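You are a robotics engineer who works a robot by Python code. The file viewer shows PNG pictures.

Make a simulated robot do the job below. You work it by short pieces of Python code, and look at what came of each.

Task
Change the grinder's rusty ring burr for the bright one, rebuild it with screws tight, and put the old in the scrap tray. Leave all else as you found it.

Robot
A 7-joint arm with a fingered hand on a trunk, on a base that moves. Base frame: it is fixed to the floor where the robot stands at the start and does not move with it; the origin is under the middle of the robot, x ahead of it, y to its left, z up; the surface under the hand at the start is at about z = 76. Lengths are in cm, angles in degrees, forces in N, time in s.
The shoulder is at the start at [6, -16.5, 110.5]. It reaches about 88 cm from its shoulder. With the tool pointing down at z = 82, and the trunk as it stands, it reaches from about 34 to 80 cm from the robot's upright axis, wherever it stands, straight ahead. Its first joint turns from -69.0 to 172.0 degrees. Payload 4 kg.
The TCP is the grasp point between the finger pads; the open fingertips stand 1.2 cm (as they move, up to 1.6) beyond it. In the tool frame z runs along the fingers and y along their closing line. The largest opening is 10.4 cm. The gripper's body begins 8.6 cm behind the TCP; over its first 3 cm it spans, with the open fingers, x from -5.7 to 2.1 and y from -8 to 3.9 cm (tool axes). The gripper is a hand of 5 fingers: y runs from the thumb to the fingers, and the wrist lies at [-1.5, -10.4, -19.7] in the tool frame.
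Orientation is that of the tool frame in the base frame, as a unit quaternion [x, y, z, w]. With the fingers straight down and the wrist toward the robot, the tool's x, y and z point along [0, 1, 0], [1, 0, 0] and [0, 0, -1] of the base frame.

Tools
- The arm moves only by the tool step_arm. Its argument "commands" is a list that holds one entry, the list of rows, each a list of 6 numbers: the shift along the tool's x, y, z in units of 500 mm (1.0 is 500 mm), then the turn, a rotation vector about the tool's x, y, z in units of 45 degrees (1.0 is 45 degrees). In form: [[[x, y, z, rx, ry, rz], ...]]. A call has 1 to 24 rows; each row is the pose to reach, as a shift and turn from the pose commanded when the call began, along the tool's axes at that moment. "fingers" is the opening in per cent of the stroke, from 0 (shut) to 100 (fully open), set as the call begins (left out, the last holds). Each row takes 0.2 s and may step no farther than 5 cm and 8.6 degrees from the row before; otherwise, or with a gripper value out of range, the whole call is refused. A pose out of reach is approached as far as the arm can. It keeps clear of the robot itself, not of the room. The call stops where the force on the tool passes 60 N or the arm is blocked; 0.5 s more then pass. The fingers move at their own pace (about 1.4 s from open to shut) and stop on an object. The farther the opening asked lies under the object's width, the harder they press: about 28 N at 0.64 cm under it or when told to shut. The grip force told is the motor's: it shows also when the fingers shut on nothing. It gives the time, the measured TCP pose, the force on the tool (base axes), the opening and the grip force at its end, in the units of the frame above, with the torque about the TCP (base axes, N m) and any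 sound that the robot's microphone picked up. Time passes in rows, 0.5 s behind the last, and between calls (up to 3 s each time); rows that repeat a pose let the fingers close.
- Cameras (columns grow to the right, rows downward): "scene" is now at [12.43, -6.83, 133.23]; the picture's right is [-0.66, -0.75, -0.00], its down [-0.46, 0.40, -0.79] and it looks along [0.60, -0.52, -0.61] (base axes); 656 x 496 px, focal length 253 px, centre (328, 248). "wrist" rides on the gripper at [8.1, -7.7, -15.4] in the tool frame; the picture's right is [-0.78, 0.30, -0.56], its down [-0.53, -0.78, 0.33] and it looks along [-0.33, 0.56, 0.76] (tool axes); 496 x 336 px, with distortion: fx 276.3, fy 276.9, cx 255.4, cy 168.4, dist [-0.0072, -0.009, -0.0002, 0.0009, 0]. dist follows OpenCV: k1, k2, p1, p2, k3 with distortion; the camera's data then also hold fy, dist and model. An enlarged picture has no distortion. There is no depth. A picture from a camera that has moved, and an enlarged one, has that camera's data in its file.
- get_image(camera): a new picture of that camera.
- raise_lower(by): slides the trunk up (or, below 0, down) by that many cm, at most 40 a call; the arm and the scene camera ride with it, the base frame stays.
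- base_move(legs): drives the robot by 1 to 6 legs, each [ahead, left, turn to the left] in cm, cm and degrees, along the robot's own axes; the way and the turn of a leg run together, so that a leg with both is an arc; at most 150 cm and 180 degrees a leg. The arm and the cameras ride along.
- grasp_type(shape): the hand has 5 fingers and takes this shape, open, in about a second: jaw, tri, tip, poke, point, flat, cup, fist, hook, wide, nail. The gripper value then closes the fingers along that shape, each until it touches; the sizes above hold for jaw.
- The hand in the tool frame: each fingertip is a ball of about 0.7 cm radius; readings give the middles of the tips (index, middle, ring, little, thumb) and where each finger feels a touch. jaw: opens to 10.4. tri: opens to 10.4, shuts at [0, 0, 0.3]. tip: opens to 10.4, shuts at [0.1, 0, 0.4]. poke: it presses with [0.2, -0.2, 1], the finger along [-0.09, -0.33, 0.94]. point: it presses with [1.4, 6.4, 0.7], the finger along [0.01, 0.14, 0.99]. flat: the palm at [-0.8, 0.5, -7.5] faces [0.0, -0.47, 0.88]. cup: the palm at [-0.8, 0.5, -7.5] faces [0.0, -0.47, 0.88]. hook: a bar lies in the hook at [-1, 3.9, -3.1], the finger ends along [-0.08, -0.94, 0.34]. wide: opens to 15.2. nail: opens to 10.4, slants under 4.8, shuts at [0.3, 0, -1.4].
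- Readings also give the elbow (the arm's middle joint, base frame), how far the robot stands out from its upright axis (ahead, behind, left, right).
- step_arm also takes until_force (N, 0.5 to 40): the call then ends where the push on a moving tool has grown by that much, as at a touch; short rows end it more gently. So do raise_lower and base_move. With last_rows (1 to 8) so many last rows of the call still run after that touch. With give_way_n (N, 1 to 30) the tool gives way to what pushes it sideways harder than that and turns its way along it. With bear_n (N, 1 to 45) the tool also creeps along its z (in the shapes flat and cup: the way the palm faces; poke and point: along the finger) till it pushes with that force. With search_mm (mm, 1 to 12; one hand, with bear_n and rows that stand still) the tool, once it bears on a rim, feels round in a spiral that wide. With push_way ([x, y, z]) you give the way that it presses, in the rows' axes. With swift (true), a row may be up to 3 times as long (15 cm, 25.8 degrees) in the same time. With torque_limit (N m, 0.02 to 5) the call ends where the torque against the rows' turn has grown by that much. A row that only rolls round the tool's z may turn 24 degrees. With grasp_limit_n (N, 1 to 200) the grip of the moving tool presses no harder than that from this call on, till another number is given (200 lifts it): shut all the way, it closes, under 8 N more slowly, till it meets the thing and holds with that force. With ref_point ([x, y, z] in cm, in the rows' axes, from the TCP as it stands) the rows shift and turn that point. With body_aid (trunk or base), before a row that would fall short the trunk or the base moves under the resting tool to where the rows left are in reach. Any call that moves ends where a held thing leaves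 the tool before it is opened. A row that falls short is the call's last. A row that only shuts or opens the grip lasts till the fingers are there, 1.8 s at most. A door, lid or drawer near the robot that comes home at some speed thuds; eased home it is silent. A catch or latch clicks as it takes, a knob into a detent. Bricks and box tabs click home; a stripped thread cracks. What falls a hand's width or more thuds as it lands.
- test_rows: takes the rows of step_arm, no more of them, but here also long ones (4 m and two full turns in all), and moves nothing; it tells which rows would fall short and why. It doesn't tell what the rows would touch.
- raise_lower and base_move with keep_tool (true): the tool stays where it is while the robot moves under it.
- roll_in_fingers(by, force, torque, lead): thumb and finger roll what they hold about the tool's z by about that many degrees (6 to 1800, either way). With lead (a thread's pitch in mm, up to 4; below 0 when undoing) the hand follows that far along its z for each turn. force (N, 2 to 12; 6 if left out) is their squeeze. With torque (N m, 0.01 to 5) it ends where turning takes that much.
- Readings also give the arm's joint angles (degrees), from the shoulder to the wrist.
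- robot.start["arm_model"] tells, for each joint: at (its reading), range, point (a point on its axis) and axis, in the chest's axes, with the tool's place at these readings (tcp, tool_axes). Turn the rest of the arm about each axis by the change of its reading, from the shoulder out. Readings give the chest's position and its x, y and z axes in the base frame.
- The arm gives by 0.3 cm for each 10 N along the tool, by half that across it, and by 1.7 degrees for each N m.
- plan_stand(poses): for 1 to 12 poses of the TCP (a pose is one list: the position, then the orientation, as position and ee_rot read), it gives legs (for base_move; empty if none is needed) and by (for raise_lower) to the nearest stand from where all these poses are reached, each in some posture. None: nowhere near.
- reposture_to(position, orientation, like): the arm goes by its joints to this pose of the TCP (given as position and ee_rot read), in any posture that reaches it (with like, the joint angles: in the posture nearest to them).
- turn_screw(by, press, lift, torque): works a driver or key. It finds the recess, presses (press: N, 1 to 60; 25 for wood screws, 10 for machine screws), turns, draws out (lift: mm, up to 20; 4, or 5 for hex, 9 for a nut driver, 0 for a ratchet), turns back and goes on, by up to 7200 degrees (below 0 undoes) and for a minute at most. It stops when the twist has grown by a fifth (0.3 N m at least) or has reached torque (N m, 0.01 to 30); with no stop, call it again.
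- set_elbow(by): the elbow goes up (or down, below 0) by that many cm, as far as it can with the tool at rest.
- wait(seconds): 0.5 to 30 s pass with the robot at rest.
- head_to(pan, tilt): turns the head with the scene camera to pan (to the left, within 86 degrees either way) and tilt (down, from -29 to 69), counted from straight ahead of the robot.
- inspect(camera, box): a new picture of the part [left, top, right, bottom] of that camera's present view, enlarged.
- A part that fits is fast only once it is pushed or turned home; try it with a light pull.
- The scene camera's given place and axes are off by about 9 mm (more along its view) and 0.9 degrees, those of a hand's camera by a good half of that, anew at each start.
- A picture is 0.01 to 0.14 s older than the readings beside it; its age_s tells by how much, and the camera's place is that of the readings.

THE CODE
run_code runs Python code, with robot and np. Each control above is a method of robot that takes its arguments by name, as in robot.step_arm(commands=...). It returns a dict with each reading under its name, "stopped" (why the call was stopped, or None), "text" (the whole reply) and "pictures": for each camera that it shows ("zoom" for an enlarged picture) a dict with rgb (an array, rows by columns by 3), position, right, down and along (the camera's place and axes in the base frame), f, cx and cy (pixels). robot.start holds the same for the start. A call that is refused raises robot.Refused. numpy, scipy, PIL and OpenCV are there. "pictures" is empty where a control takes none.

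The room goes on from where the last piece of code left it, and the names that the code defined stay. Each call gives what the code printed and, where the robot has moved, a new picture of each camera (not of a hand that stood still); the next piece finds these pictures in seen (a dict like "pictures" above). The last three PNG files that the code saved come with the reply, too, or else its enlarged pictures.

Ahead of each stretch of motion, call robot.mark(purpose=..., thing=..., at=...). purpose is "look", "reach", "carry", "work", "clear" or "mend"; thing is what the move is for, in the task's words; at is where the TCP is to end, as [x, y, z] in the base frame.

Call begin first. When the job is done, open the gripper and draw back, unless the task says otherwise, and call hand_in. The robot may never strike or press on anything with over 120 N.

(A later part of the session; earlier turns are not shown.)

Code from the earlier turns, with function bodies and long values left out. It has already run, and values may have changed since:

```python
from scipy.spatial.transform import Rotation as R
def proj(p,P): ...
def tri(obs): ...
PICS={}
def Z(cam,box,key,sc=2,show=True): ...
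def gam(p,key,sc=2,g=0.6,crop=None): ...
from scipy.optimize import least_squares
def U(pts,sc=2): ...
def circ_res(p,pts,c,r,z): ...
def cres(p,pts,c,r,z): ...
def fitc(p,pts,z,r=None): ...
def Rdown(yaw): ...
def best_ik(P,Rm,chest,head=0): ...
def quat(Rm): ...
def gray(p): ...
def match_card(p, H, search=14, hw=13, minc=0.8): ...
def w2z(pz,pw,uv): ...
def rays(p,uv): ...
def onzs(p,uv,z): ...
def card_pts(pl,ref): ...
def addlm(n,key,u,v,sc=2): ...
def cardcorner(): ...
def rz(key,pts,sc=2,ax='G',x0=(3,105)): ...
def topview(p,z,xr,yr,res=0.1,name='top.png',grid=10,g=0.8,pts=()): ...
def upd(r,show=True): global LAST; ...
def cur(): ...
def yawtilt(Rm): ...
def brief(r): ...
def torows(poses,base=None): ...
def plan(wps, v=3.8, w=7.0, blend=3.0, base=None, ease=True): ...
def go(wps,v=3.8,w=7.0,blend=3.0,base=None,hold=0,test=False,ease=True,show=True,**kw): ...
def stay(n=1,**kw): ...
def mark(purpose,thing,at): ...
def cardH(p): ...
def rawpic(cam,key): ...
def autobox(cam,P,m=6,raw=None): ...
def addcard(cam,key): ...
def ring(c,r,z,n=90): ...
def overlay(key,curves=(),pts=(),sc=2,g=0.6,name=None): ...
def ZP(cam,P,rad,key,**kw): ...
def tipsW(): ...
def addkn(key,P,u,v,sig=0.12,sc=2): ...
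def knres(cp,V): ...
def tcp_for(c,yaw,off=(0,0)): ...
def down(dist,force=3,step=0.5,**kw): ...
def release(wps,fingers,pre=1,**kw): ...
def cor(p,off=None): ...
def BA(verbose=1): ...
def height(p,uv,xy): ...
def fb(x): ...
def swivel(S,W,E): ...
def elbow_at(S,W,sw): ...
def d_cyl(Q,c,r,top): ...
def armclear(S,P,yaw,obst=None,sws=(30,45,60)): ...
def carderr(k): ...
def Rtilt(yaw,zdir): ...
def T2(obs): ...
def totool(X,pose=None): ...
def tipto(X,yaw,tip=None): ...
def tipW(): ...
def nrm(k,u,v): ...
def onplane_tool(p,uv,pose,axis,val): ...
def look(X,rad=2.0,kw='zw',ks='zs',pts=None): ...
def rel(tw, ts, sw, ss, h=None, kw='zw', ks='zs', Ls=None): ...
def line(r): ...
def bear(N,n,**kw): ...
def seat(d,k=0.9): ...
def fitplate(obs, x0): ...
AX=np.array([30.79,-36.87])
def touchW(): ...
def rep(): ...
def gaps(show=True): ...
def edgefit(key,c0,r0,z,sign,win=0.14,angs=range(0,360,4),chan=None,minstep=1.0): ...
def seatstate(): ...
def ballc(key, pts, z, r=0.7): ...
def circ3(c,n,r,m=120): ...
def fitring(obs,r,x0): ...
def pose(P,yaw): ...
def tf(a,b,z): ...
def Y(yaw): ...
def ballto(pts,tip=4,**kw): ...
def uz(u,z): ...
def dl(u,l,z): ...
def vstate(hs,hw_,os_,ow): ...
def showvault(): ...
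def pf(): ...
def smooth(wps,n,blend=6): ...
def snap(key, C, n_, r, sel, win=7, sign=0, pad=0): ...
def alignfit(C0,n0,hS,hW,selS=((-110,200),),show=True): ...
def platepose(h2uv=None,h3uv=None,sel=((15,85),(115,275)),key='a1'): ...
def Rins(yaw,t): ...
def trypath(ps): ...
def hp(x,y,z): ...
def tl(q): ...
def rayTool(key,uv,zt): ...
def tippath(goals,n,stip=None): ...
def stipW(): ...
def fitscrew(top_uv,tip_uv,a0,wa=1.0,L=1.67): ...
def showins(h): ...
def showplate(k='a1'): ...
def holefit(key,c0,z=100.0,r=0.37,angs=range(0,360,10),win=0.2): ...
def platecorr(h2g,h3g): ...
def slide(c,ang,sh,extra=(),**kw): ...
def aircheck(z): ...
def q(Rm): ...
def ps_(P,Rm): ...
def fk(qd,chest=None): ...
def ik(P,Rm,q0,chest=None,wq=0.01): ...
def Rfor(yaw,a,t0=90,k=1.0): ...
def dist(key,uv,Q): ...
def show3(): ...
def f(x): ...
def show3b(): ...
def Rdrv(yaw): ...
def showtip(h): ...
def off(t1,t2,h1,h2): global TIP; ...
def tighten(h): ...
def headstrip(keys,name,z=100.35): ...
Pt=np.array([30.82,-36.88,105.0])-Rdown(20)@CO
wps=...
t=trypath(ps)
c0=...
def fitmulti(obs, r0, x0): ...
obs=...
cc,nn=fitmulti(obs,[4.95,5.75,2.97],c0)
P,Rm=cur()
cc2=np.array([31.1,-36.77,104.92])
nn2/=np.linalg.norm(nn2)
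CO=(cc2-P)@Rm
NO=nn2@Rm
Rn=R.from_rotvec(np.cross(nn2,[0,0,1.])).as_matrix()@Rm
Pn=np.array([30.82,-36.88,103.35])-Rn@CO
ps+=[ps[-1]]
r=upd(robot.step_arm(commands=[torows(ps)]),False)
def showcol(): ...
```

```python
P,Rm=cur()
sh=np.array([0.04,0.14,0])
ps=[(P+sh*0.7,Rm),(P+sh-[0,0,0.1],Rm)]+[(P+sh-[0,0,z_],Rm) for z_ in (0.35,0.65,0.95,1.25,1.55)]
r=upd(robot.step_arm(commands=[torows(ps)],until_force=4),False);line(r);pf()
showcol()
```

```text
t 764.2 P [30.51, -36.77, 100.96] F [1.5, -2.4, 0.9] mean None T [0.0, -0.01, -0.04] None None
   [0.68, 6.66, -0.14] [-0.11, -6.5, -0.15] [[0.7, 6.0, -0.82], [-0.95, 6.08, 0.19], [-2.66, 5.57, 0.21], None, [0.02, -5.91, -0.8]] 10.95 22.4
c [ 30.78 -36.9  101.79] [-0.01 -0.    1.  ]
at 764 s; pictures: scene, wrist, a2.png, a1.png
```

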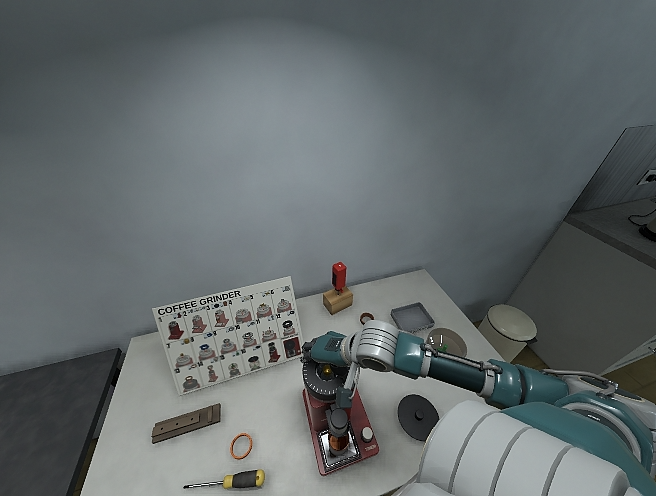

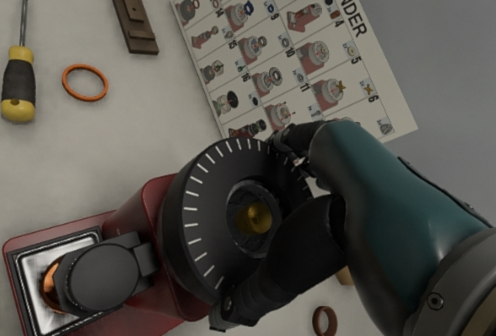

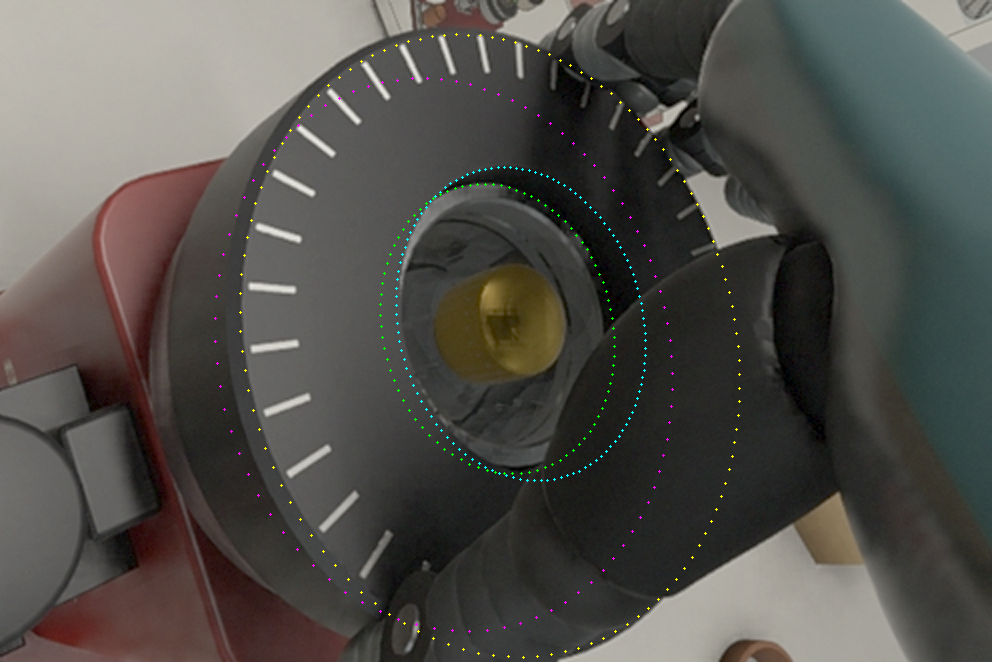

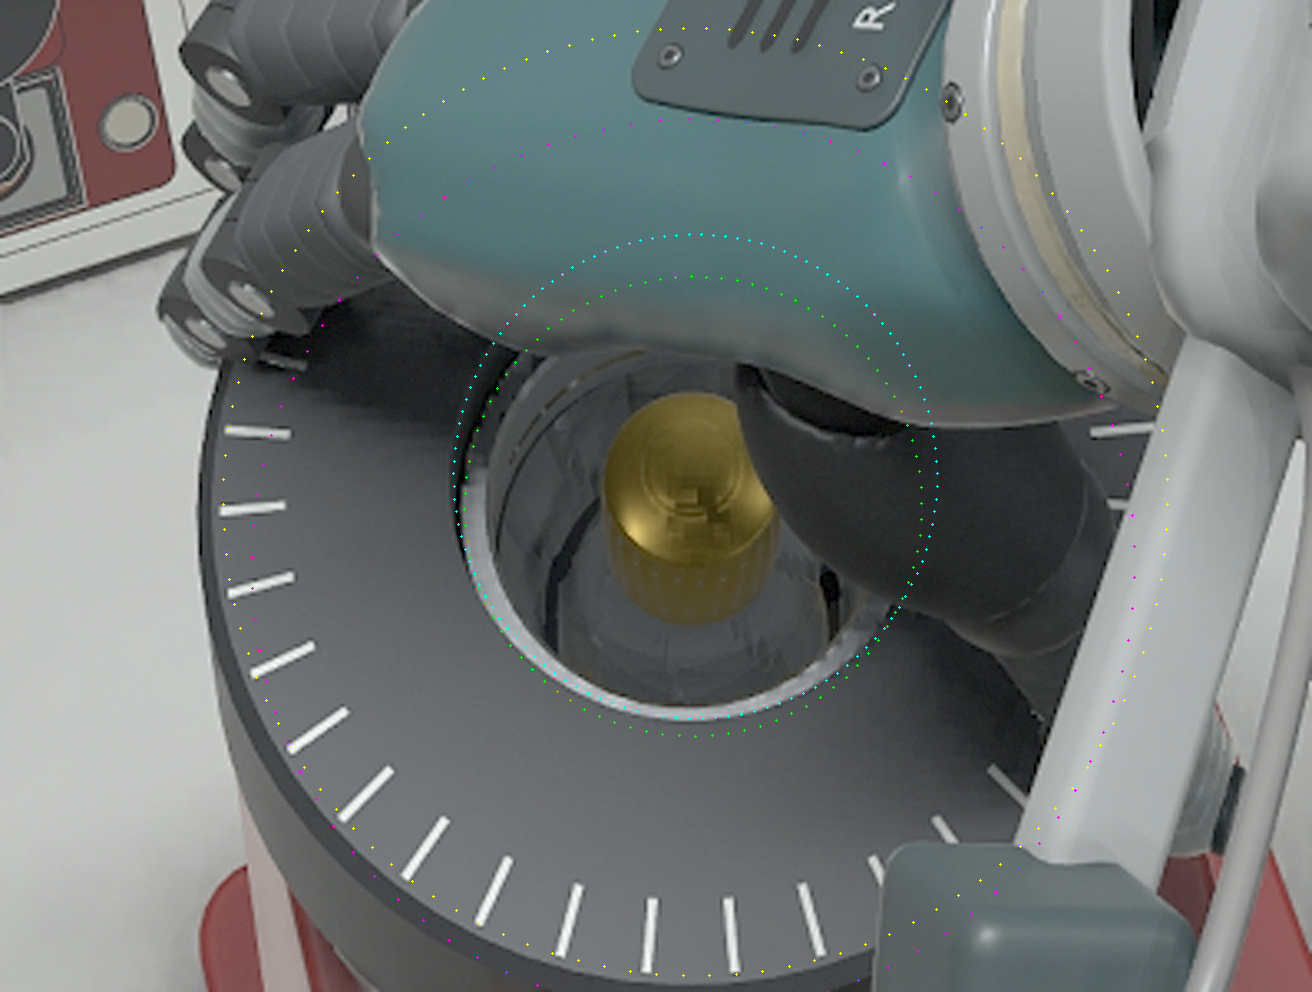

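```python
mark('work','collar',cur()[0]-[0,0,0.2])
r=upd(robot.raise_lower(by=-0.6,until_force=6),False);line(r);pf()
P,Rm=cur();print(P+Rm@CO)
```

```text
t 765.2 P [30.65, -36.71, 101.06] F [0.9, -1.6, 0.5] mean None T [-0.03, 0.03, 0.02] None the force on the tool changed by as much as was asked; the commanded pose is now the measured one
   [0.56, 6.54, 0.01] [-0.05, -6.48, -0.04] [[0.64, 6.02, -0.86], [-1.04, 6.08, 0.22], [-2.61, 5.63, 0.1], None, [0.21, -6.01, -0.64]] 10.91 22.3
[ 30.92 -36.83 101.89]
at 765 s; pictures: scene, wrist
```

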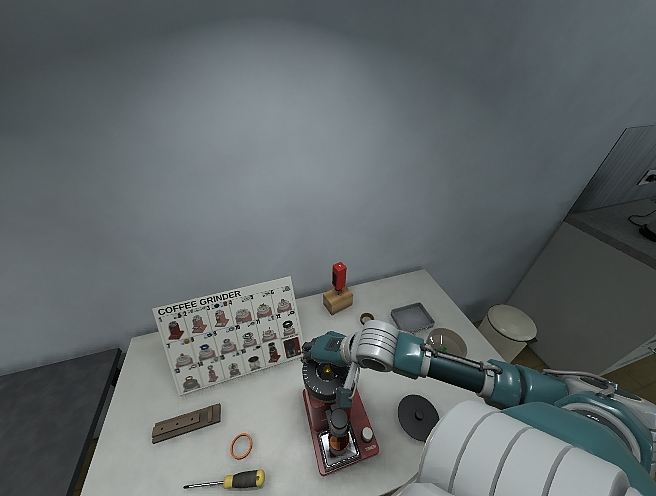

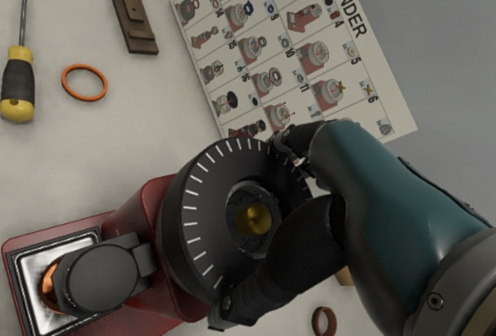

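```python
SE=np.array([39.5,-12.4])
ZP('wrist',np.r_[SE,76.4],3.5,'a2');overlay('a2',curves=[ring(SE,2.8,76.7),ring(SE,2.35,76.7)])
ZP('scene',np.r_[SE,76.4],3.5,'a1');overlay('a1',curves=[ring(SE,2.8,76.7),ring(SE,2.35,76.7)])
overlay('s11_pl',curves=[ring(AX,2.8,101.7),ring(AX,2.35,101.7),ring(AX,2.85,100.0)],name='c1')
```

```text
at 765 s; pictures: a2.png, a1.png, c1.png
```

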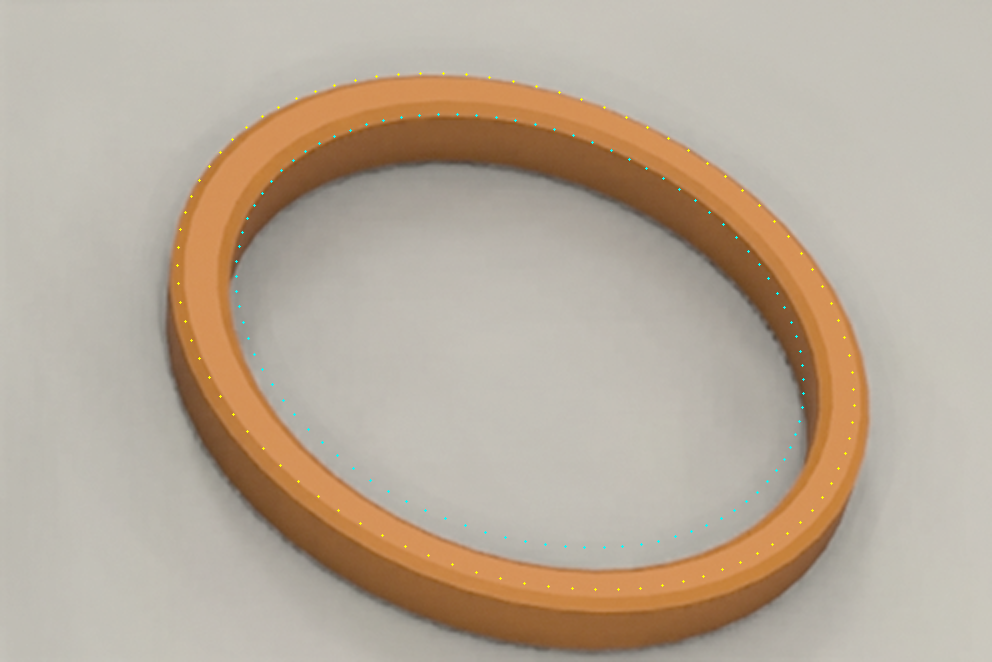

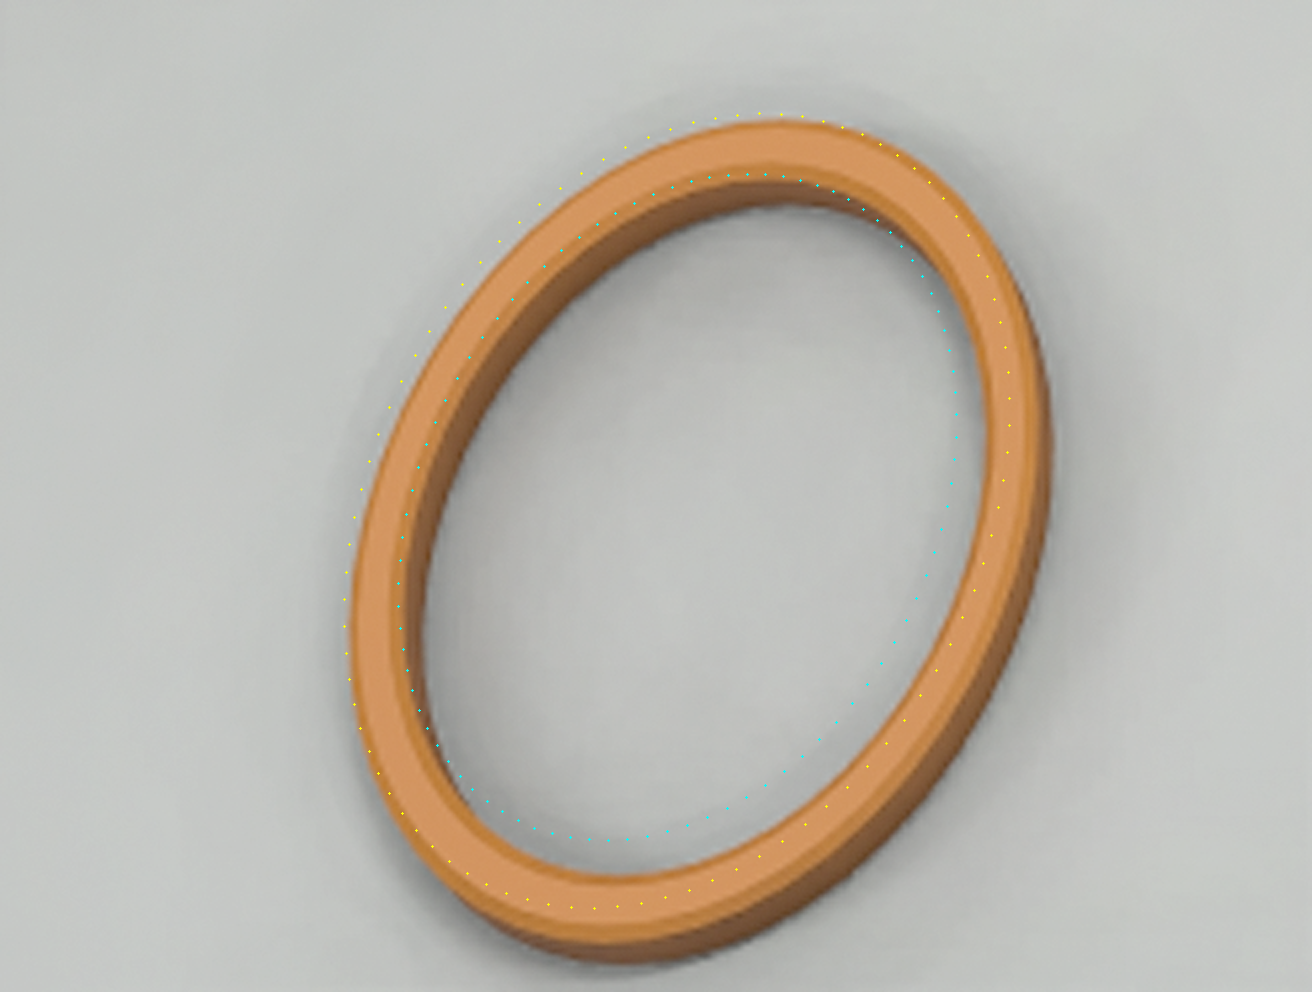

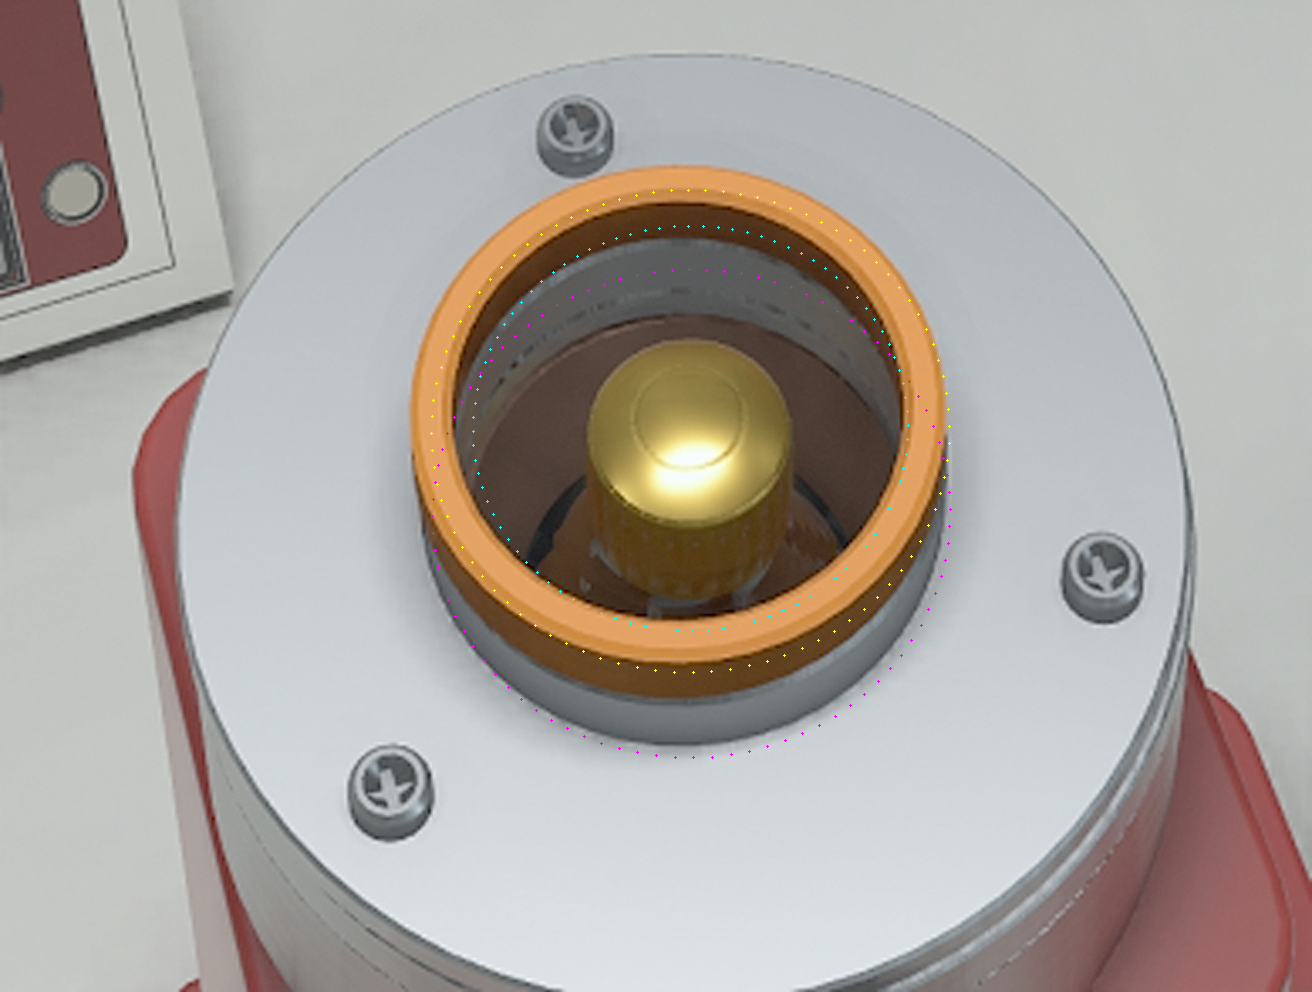

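```python
obs=[('a2',[(203,270),(250,158),(440,88),(620,130),(760,232),(843,400),(790,530),(600,586),(400,535),(250,420)],0),
('a1',[(778,142),(930,197),(1008,420),(958,680),(790,850),(620,900),(440,825),(372,620),(440,400),(600,215)],0)]
se,sn=fitmulti(obs,[2.65],[*SE,76.7])
print(fitc(cor(PICS['a2']),U(obs[0][1]),76.75),fitc(cor(PICS['a1']),U(obs[1][1]),76.75))
# neighbours
ZP('scene',np.array([38,-10,77.]),14,'b1');topview(cor(PICS['b1']),76.5,(24,56),(-28,6),res=0.04,name='top.png',grid=5,g=0.6)
for yaw in (0,20,40,60):
    for cz in (141.2,134):
        Rm=Rdown(yaw);P=np.array([39.4,-12.5,77.1])
        x_,e_=ik(P,Rm,np.array([20,30,-10,90,30,-60,0.]),chest=[-4.45,-11.3,cz]);print(yaw,cz,x_.round(0),round(e_,2),fk(x_,[-4.45,-11.3,cz])[2][3].round(0),fk(x_,[-4.45,-11.3,cz])[2][5].round(0))
```

```text
c [ 39.3  -12.53  76.85] n [-0.   -0.01  1.  ] tilt 0.8 r [2.66] res 0.086
(array([ 39.46, -12.51,   2.67]), np.float64(0.03107698157810735)) (array([ 39.24, -12.49,   2.68]), np.float64(0.051204172054937706))
0 141.2 [ -5.  -4. -18.  78. -24. -41.  30.] 0.02 [  0. -24. 107.] [ 29. -14.  97.]
0 134 [ -6.   1. -24.  94. -19. -55.  30.] 0.02 [ -0. -27. 100.] [ 29. -14.  97.]
20 141.2 [ -2.   5. -24.  78.   0. -38.   5.] 0.01 [  2. -29. 107.] [ 30. -18.  97.]
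20 134 [ -3.   9. -27.  94.   1. -51.   9.] 0.01 [  2. -32. 100.] [ 30. -18.  97.]
40 141.2 [  5.  15. -35.  76.  26. -36. -16.] 0.01 [  6. -35. 108.] [ 32. -20.  97.]
40 134 [  4.  18. -33.  92.  23. -48. -10.] 0.0 [  5. -37. 102.] [ 32. -20.  97.]
60 141.2 [ 10.  16. -36.  71.  48. -42. -48.] 0.02 [  9. -36. 109.] [ 35. -22.  97.]
60 134 [ 10.  22. -37.  87.  44. -51. -36.] 0.01 [  9. -39. 103.] [ 35. -22.  97.]
at 765 s; pictures: top.png
```

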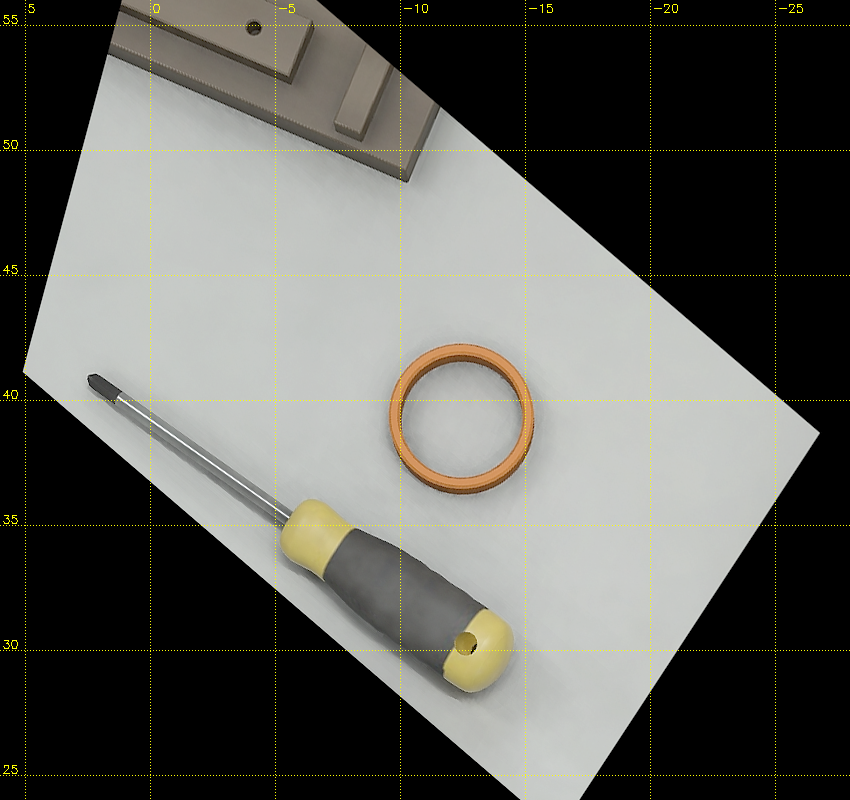

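```python
SE=np.array([39.36,-12.5])
P,Rm=cur()
mark('clear','collar',P+[0,0,5])
Ps=tcp_for([*SE,77.15],8,(-0.1,-0.15));print(Ps)
wps=[(P+[0,0,5.5],Rm),(np.array([35,-25,106.]),Rdown(14)),(Ps+[-0.5,-1,21],Rdown(9)),(Ps+[0,0,13],Rdown(8))]
ps=[(P,Rm)]*3+plan(wps,v=3.4,w=6,blend=4);t=trypath(ps);print(len(ps),t)
if t.startswith('every'):
    r=upd(robot.step_arm(commands=[torows(ps)],fingers=90),False);line(r);pf();print(r['joint angles'],r['elbow'],r['chest position'])
    mark('reach','seal',Ps)
    r=upd(robot.grasp_type(shape='tri'),False);line(r);print(r['fingertips'])
    pts=fk(r['joint angles'])[2];print([p.round(0) for p in pts[3:]])
    ZP('scene',np.array([*AX,101.5]),7,'a1');overlay('a1',curves=[ring(AX,5.83,101.85),ring(AX,2.99,101.85),ring(AX,2.48,101)])
```

```text
[ 39.49 -12.38  77.15]
17 every row is in reach
  t 770.0 P [39.72, -12.25, 90.07] F [0.2, 0.8, 0.1] mean None T [-0.01, -0.03, -0.01] None None
   [0.7, 7.54, -0.72] [-0.09, -7.66, -0.77] None 13.75 0.1
[2.9, 15.8, -38.1, 103.9, -6.6, -65.1, 36.3] [4.87, -35.46, 108.49] [-4.37, -11.2, 141.36]
  t 770.9 P [39.68, -12.34, 90.11] F [-0.3, 0.2, -0.2] mean None T [0.0, 0.0, 0.0] None None
[[0.8, 5.94, 0.29], [-0.96, 5.94, 0.37], [-2.53, -0.71, -5.22], [-3.73, -0.81, -5.45], [0.21, -6.07, 0.13]]
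[array([  5., -35., 108.]), array([ 13., -29., 108.]), array([ 30., -15., 110.]), array([ 33., -15., 106.])]
at 771 s; pictures: scene, wrist, a1.png
```

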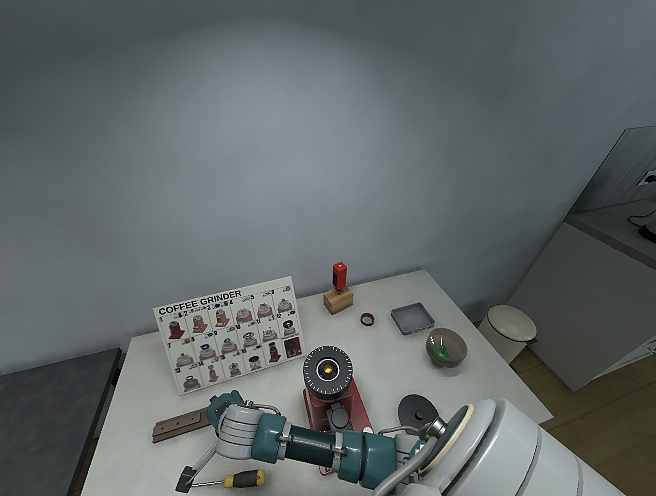

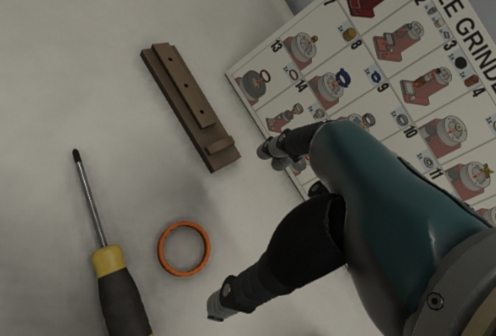

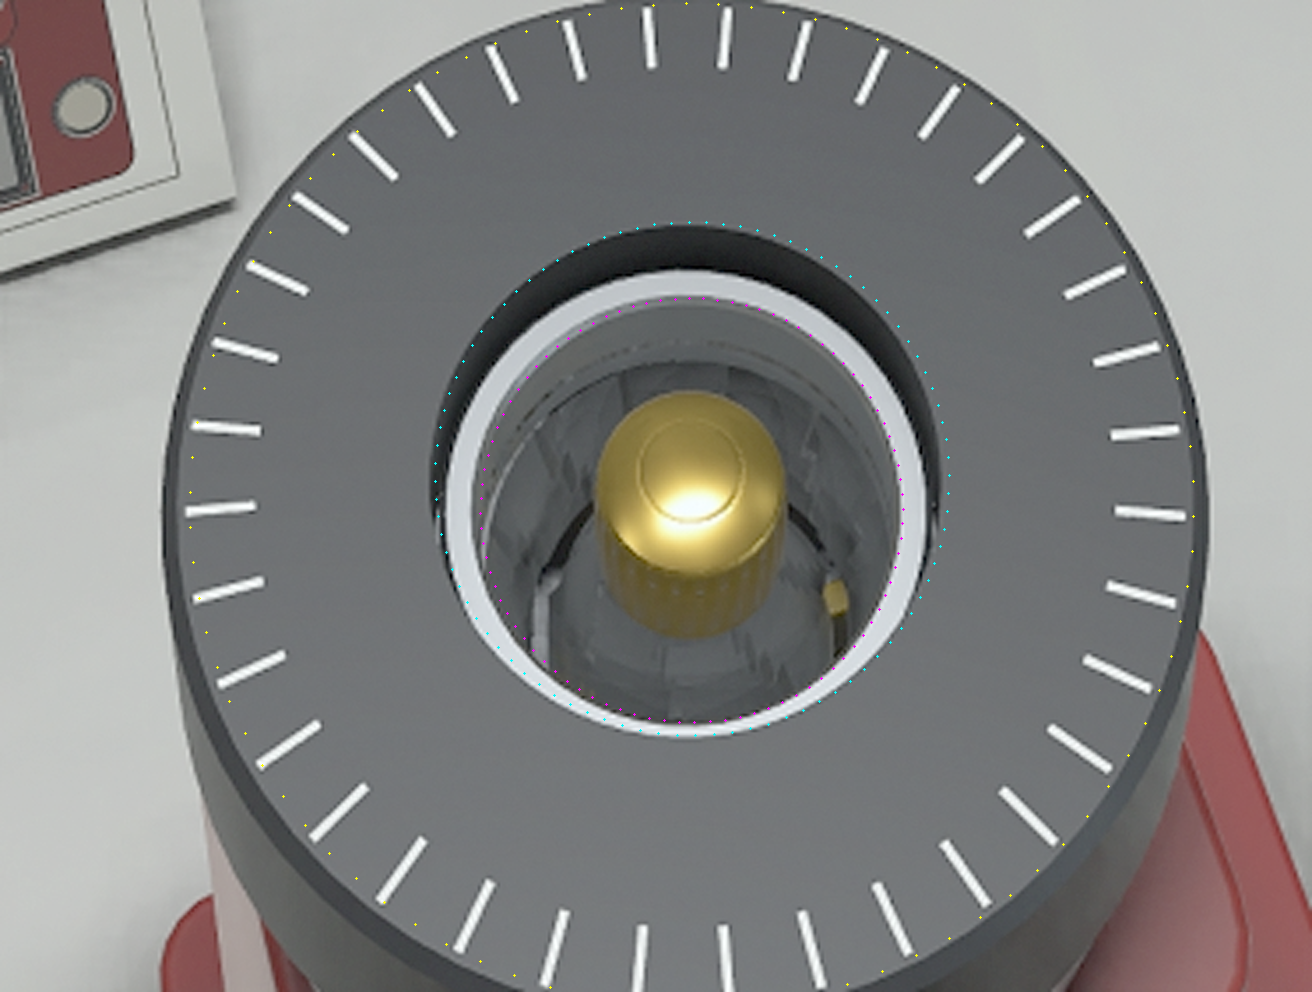

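```python
ps=smooth([(Ps+[0,0,2.2],Rdown(8))],7)
r=upd(robot.step_arm(commands=[torows(ps)],fingers=69,grasp_limit_n=5),False);line(r);pf();print(r['joint angles'],r['elbow'],r['chest position'],r['fingertips'])
ZP('wrist',np.r_[SE,76.7],4.2,'a2');overlay('a2',curves=[ring(SE,2.66,76.75)])
```

```text
t 772.7 P [39.38, -12.62, 79.24] F [0.0, -0.3, 0.1] mean None T [0.01, 0.0, 0.03] None None
   [0.96, 4.39, 0.4] [0.04, -4.36, 0.3] None 7.02 0.1
[2.3, 12.7, -39.3, 83.7, -12.7, -47.2, 41.1] [4.57, -33.45, 107.96] [-4.36, -11.18, 141.3] [[0.96, 4.39, 0.4], [-0.92, 4.27, 0.39], [-2.5, -0.71, -5.47], [-3.64, -0.73, -6.07], [0.04, -4.36, 0.3]]
at 773 s; pictures: scene, wrist, a2.png
```

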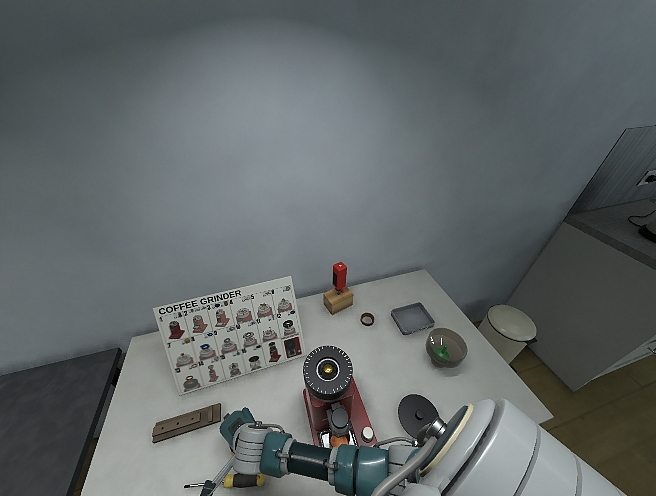

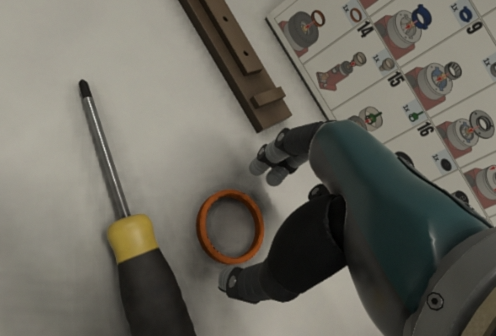

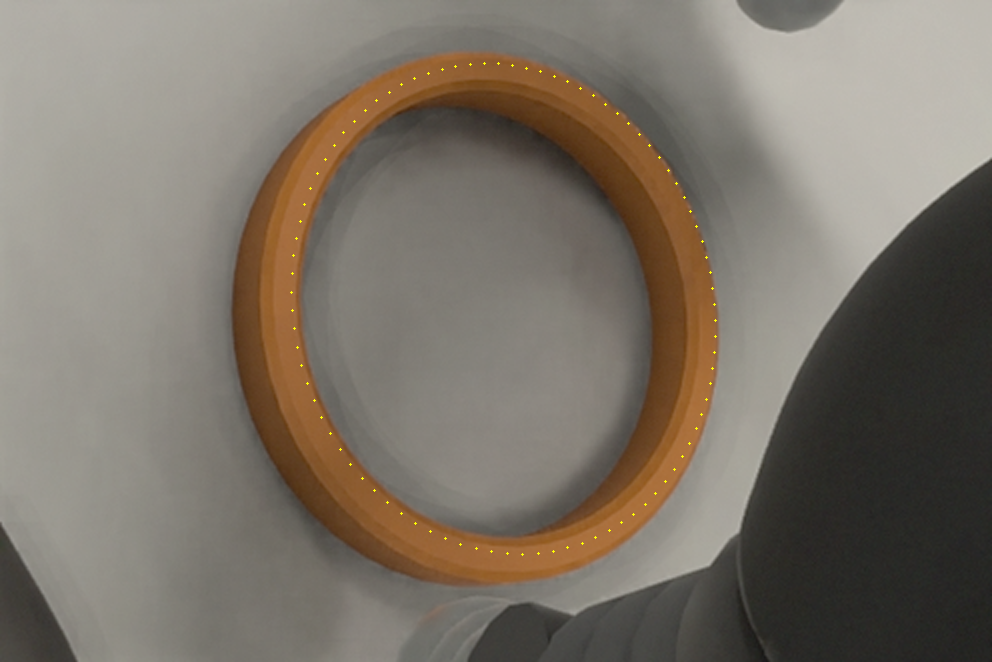

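```python
SE=np.array([39.33,-12.44])
Ps=tcp_for([*SE,77.12],8,(0.0,-0.1))
ps=smooth([(Ps,Rdown(8))],4)
r=upd(robot.step_arm(commands=[torows(ps)],until_force=3),False);line(r);pf()
P,Rm=cur();print((np.r_[SE,76.75]-P)@Rm)
if P[2]<77.25:
    mark('work','seal',P)
    r=upd(robot.step_arm(commands=[[[0]*6]*7],fingers=40,grasp_limit_n=5),False);line(r);pf();print(r['fingertips'])
ZP('wrist',np.r_[SE,76.7],4.2,'a2');overlay('a2',curves=[ring(SE,2.66,76.75)])
```

```text
t 774.9 P [39.47, -12.24, 77.08] F [-0.1, -0.3, 1.2] mean None T [-0.02, -0.02, 0.01] None None
   [0.96, 4.39, 0.4] [0.04, -4.36, 0.3] [None, [-1.31, 4.45, 1.21], None, None, None] 7.02 0.0
[-0.18 -0.17  0.33]
  t 777.0 P [39.42, -12.21, 77.1] F [0.1, 0.5, 1.8] mean [0.03, 0.32, 1.54] T [-0.01, 0.0, -0.01] None None
   [0.93, 3.33, 0.41] [0.07, -3.26, 0.34] [[0.69, 2.84, 0.43], [-0.99, 3.0, 0.63], None, None, [0.01, -2.87, 0.41]] 5.2 4.6
[[0.93, 3.33, 0.41], [-0.84, 3.4, 0.45], [-2.57, -0.66, -6.4], [-3.67, -0.59, -6.95], [0.07, -3.26, 0.34]]
at 777 s; pictures: scene, wrist, a2.png
```

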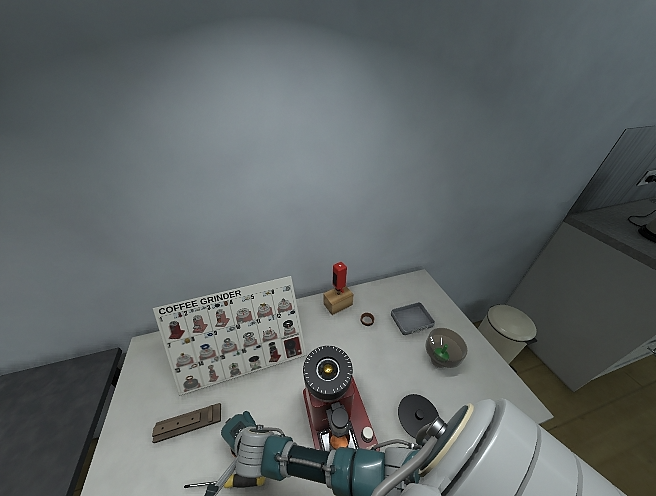

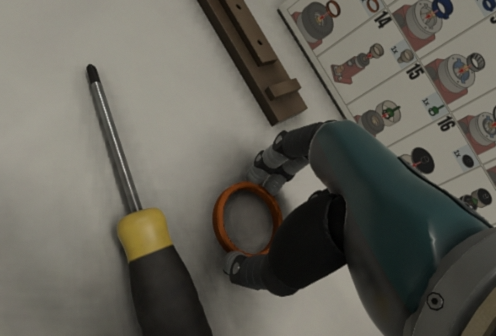

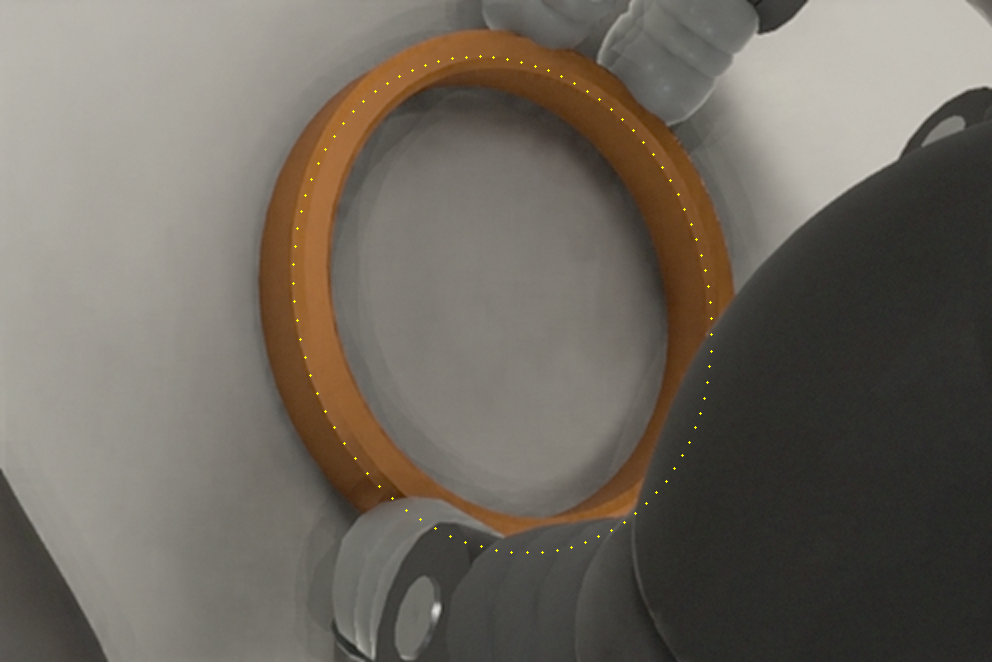

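```python
SO=np.array([-0.25,0.05,0.35]);HC=np.array([30.86,-36.83])
P,Rm=cur()
Pt=np.r_[HC,103.4]-Rdown(65)@SO
wps=[(P+[0,0,4],Rm),(np.array([38.5,-15,100.]),Rdown(18)),(np.array([35,-25,107.]),Rdown(40)),(Pt+[0.5,1.5,2.6],Rdown(63)),(Pt,Rdown(65))]
ps=plan(wps,v=3.0,w=6,blend=4);ps+=[ps[-1]];t=trypath(ps);print(len(ps),t)
def showseal():
    P,Rm=cur();c0=P+Rm@SO;print('c',c0)
    for cam,k in (('wrist','a2'),('scene','a1')):
        ZP(cam,np.array([*HC,102.3]),4.3,k);overlay(k,curves=[ring(c0[:2],2.66,c0[2]),ring(HC,2.99,101.85)])
if t.startswith('every') and len(ps)<=24:
    mark('carry','seal',Pt-[0,0,0.8])
    r=upd(robot.step_arm(commands=[torows(ps)]),False);line(r);pf();print(r['joint angles'],r['elbow'],r['chest position'])
    showseal()
```

```text
20 every row is in reach
  t 782.0 P [30.63, -36.85, 103.77] F [-0.1, -0.4, 0.1] mean None T [-0.01, -0.04, -0.01] None None
   [0.93, 3.33, 0.41] [0.07, -3.26, 0.34] [[0.71, 2.82, 0.38], [-0.94, 2.89, 0.39], None, None, [-0.05, -2.71, 0.35]] 5.18 4.8
[-20.9, 83.4, -8.8, 119.8, 98.1, -39.3, -49.7] [1.89, -61.26, 136.33] [-4.5, -11.51, 141.05]
c [ 30.88 -36.91 103.42]
at 782 s; pictures: scene, wrist, a2.png, a1.png
```

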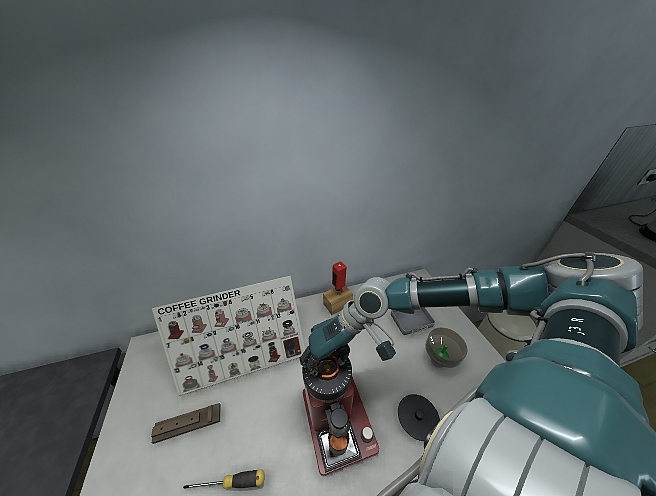

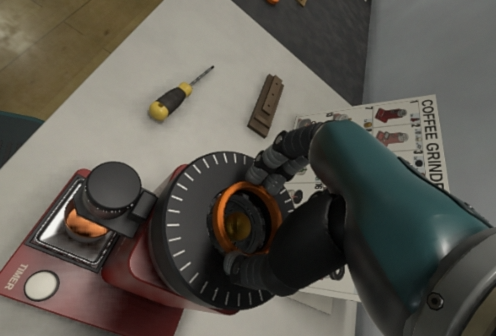

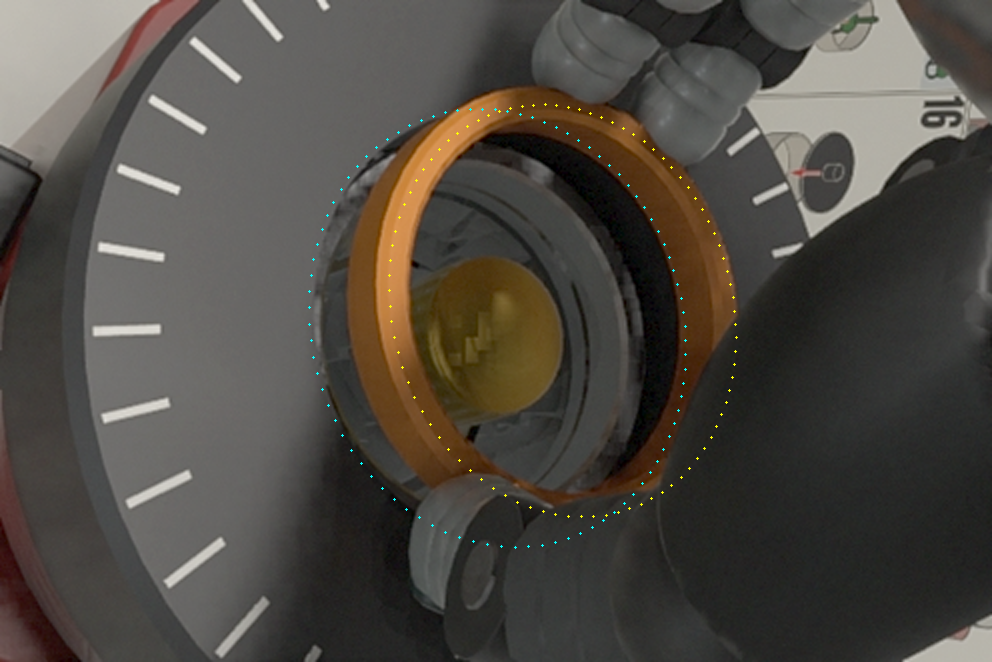

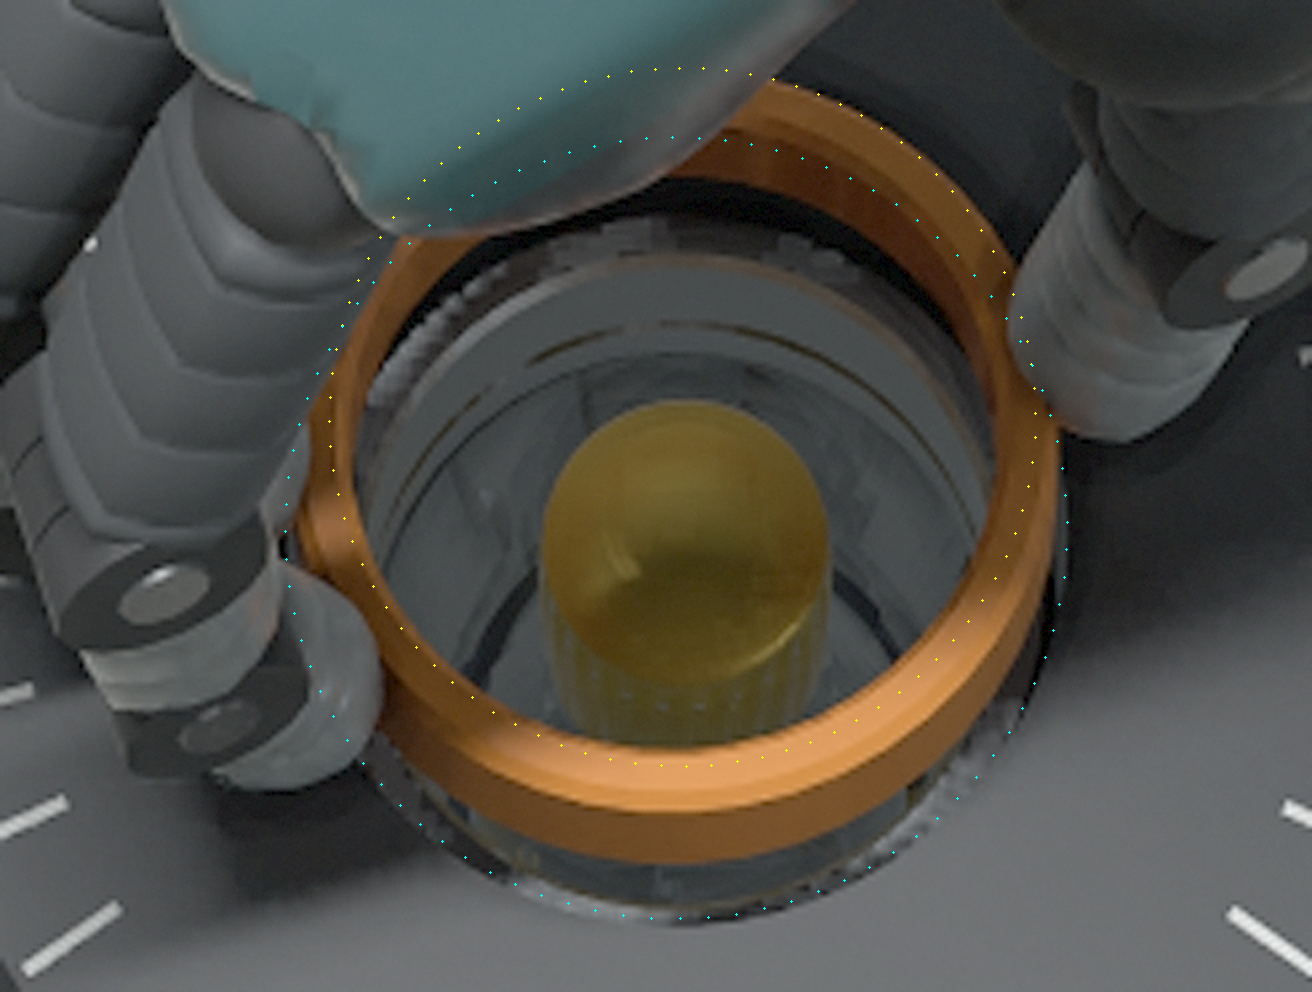

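```python
r=upd(robot.raise_lower(by=-0.85,until_force=2),False);line(r);pf()
showseal()
```

```text
t 783.3 P [30.84, -36.88, 103.12] F [-0.3, -0.1, -0.2] mean None T [0.01, 0.01, -0.01] None the force on the tool changed by as much as was asked; the commanded pose is now the measured one
   [0.93, 3.33, 0.41] [-0.08, -3.26, 0.32] [[0.71, 2.76, 0.44], [-0.91, 2.88, 0.23], None, None, [-0.15, -2.71, 0.34]] 5.15 5.4
c [ 31.09 -36.94 102.77]
at 783 s; pictures: scene, wrist, a2.png, a1.png
```

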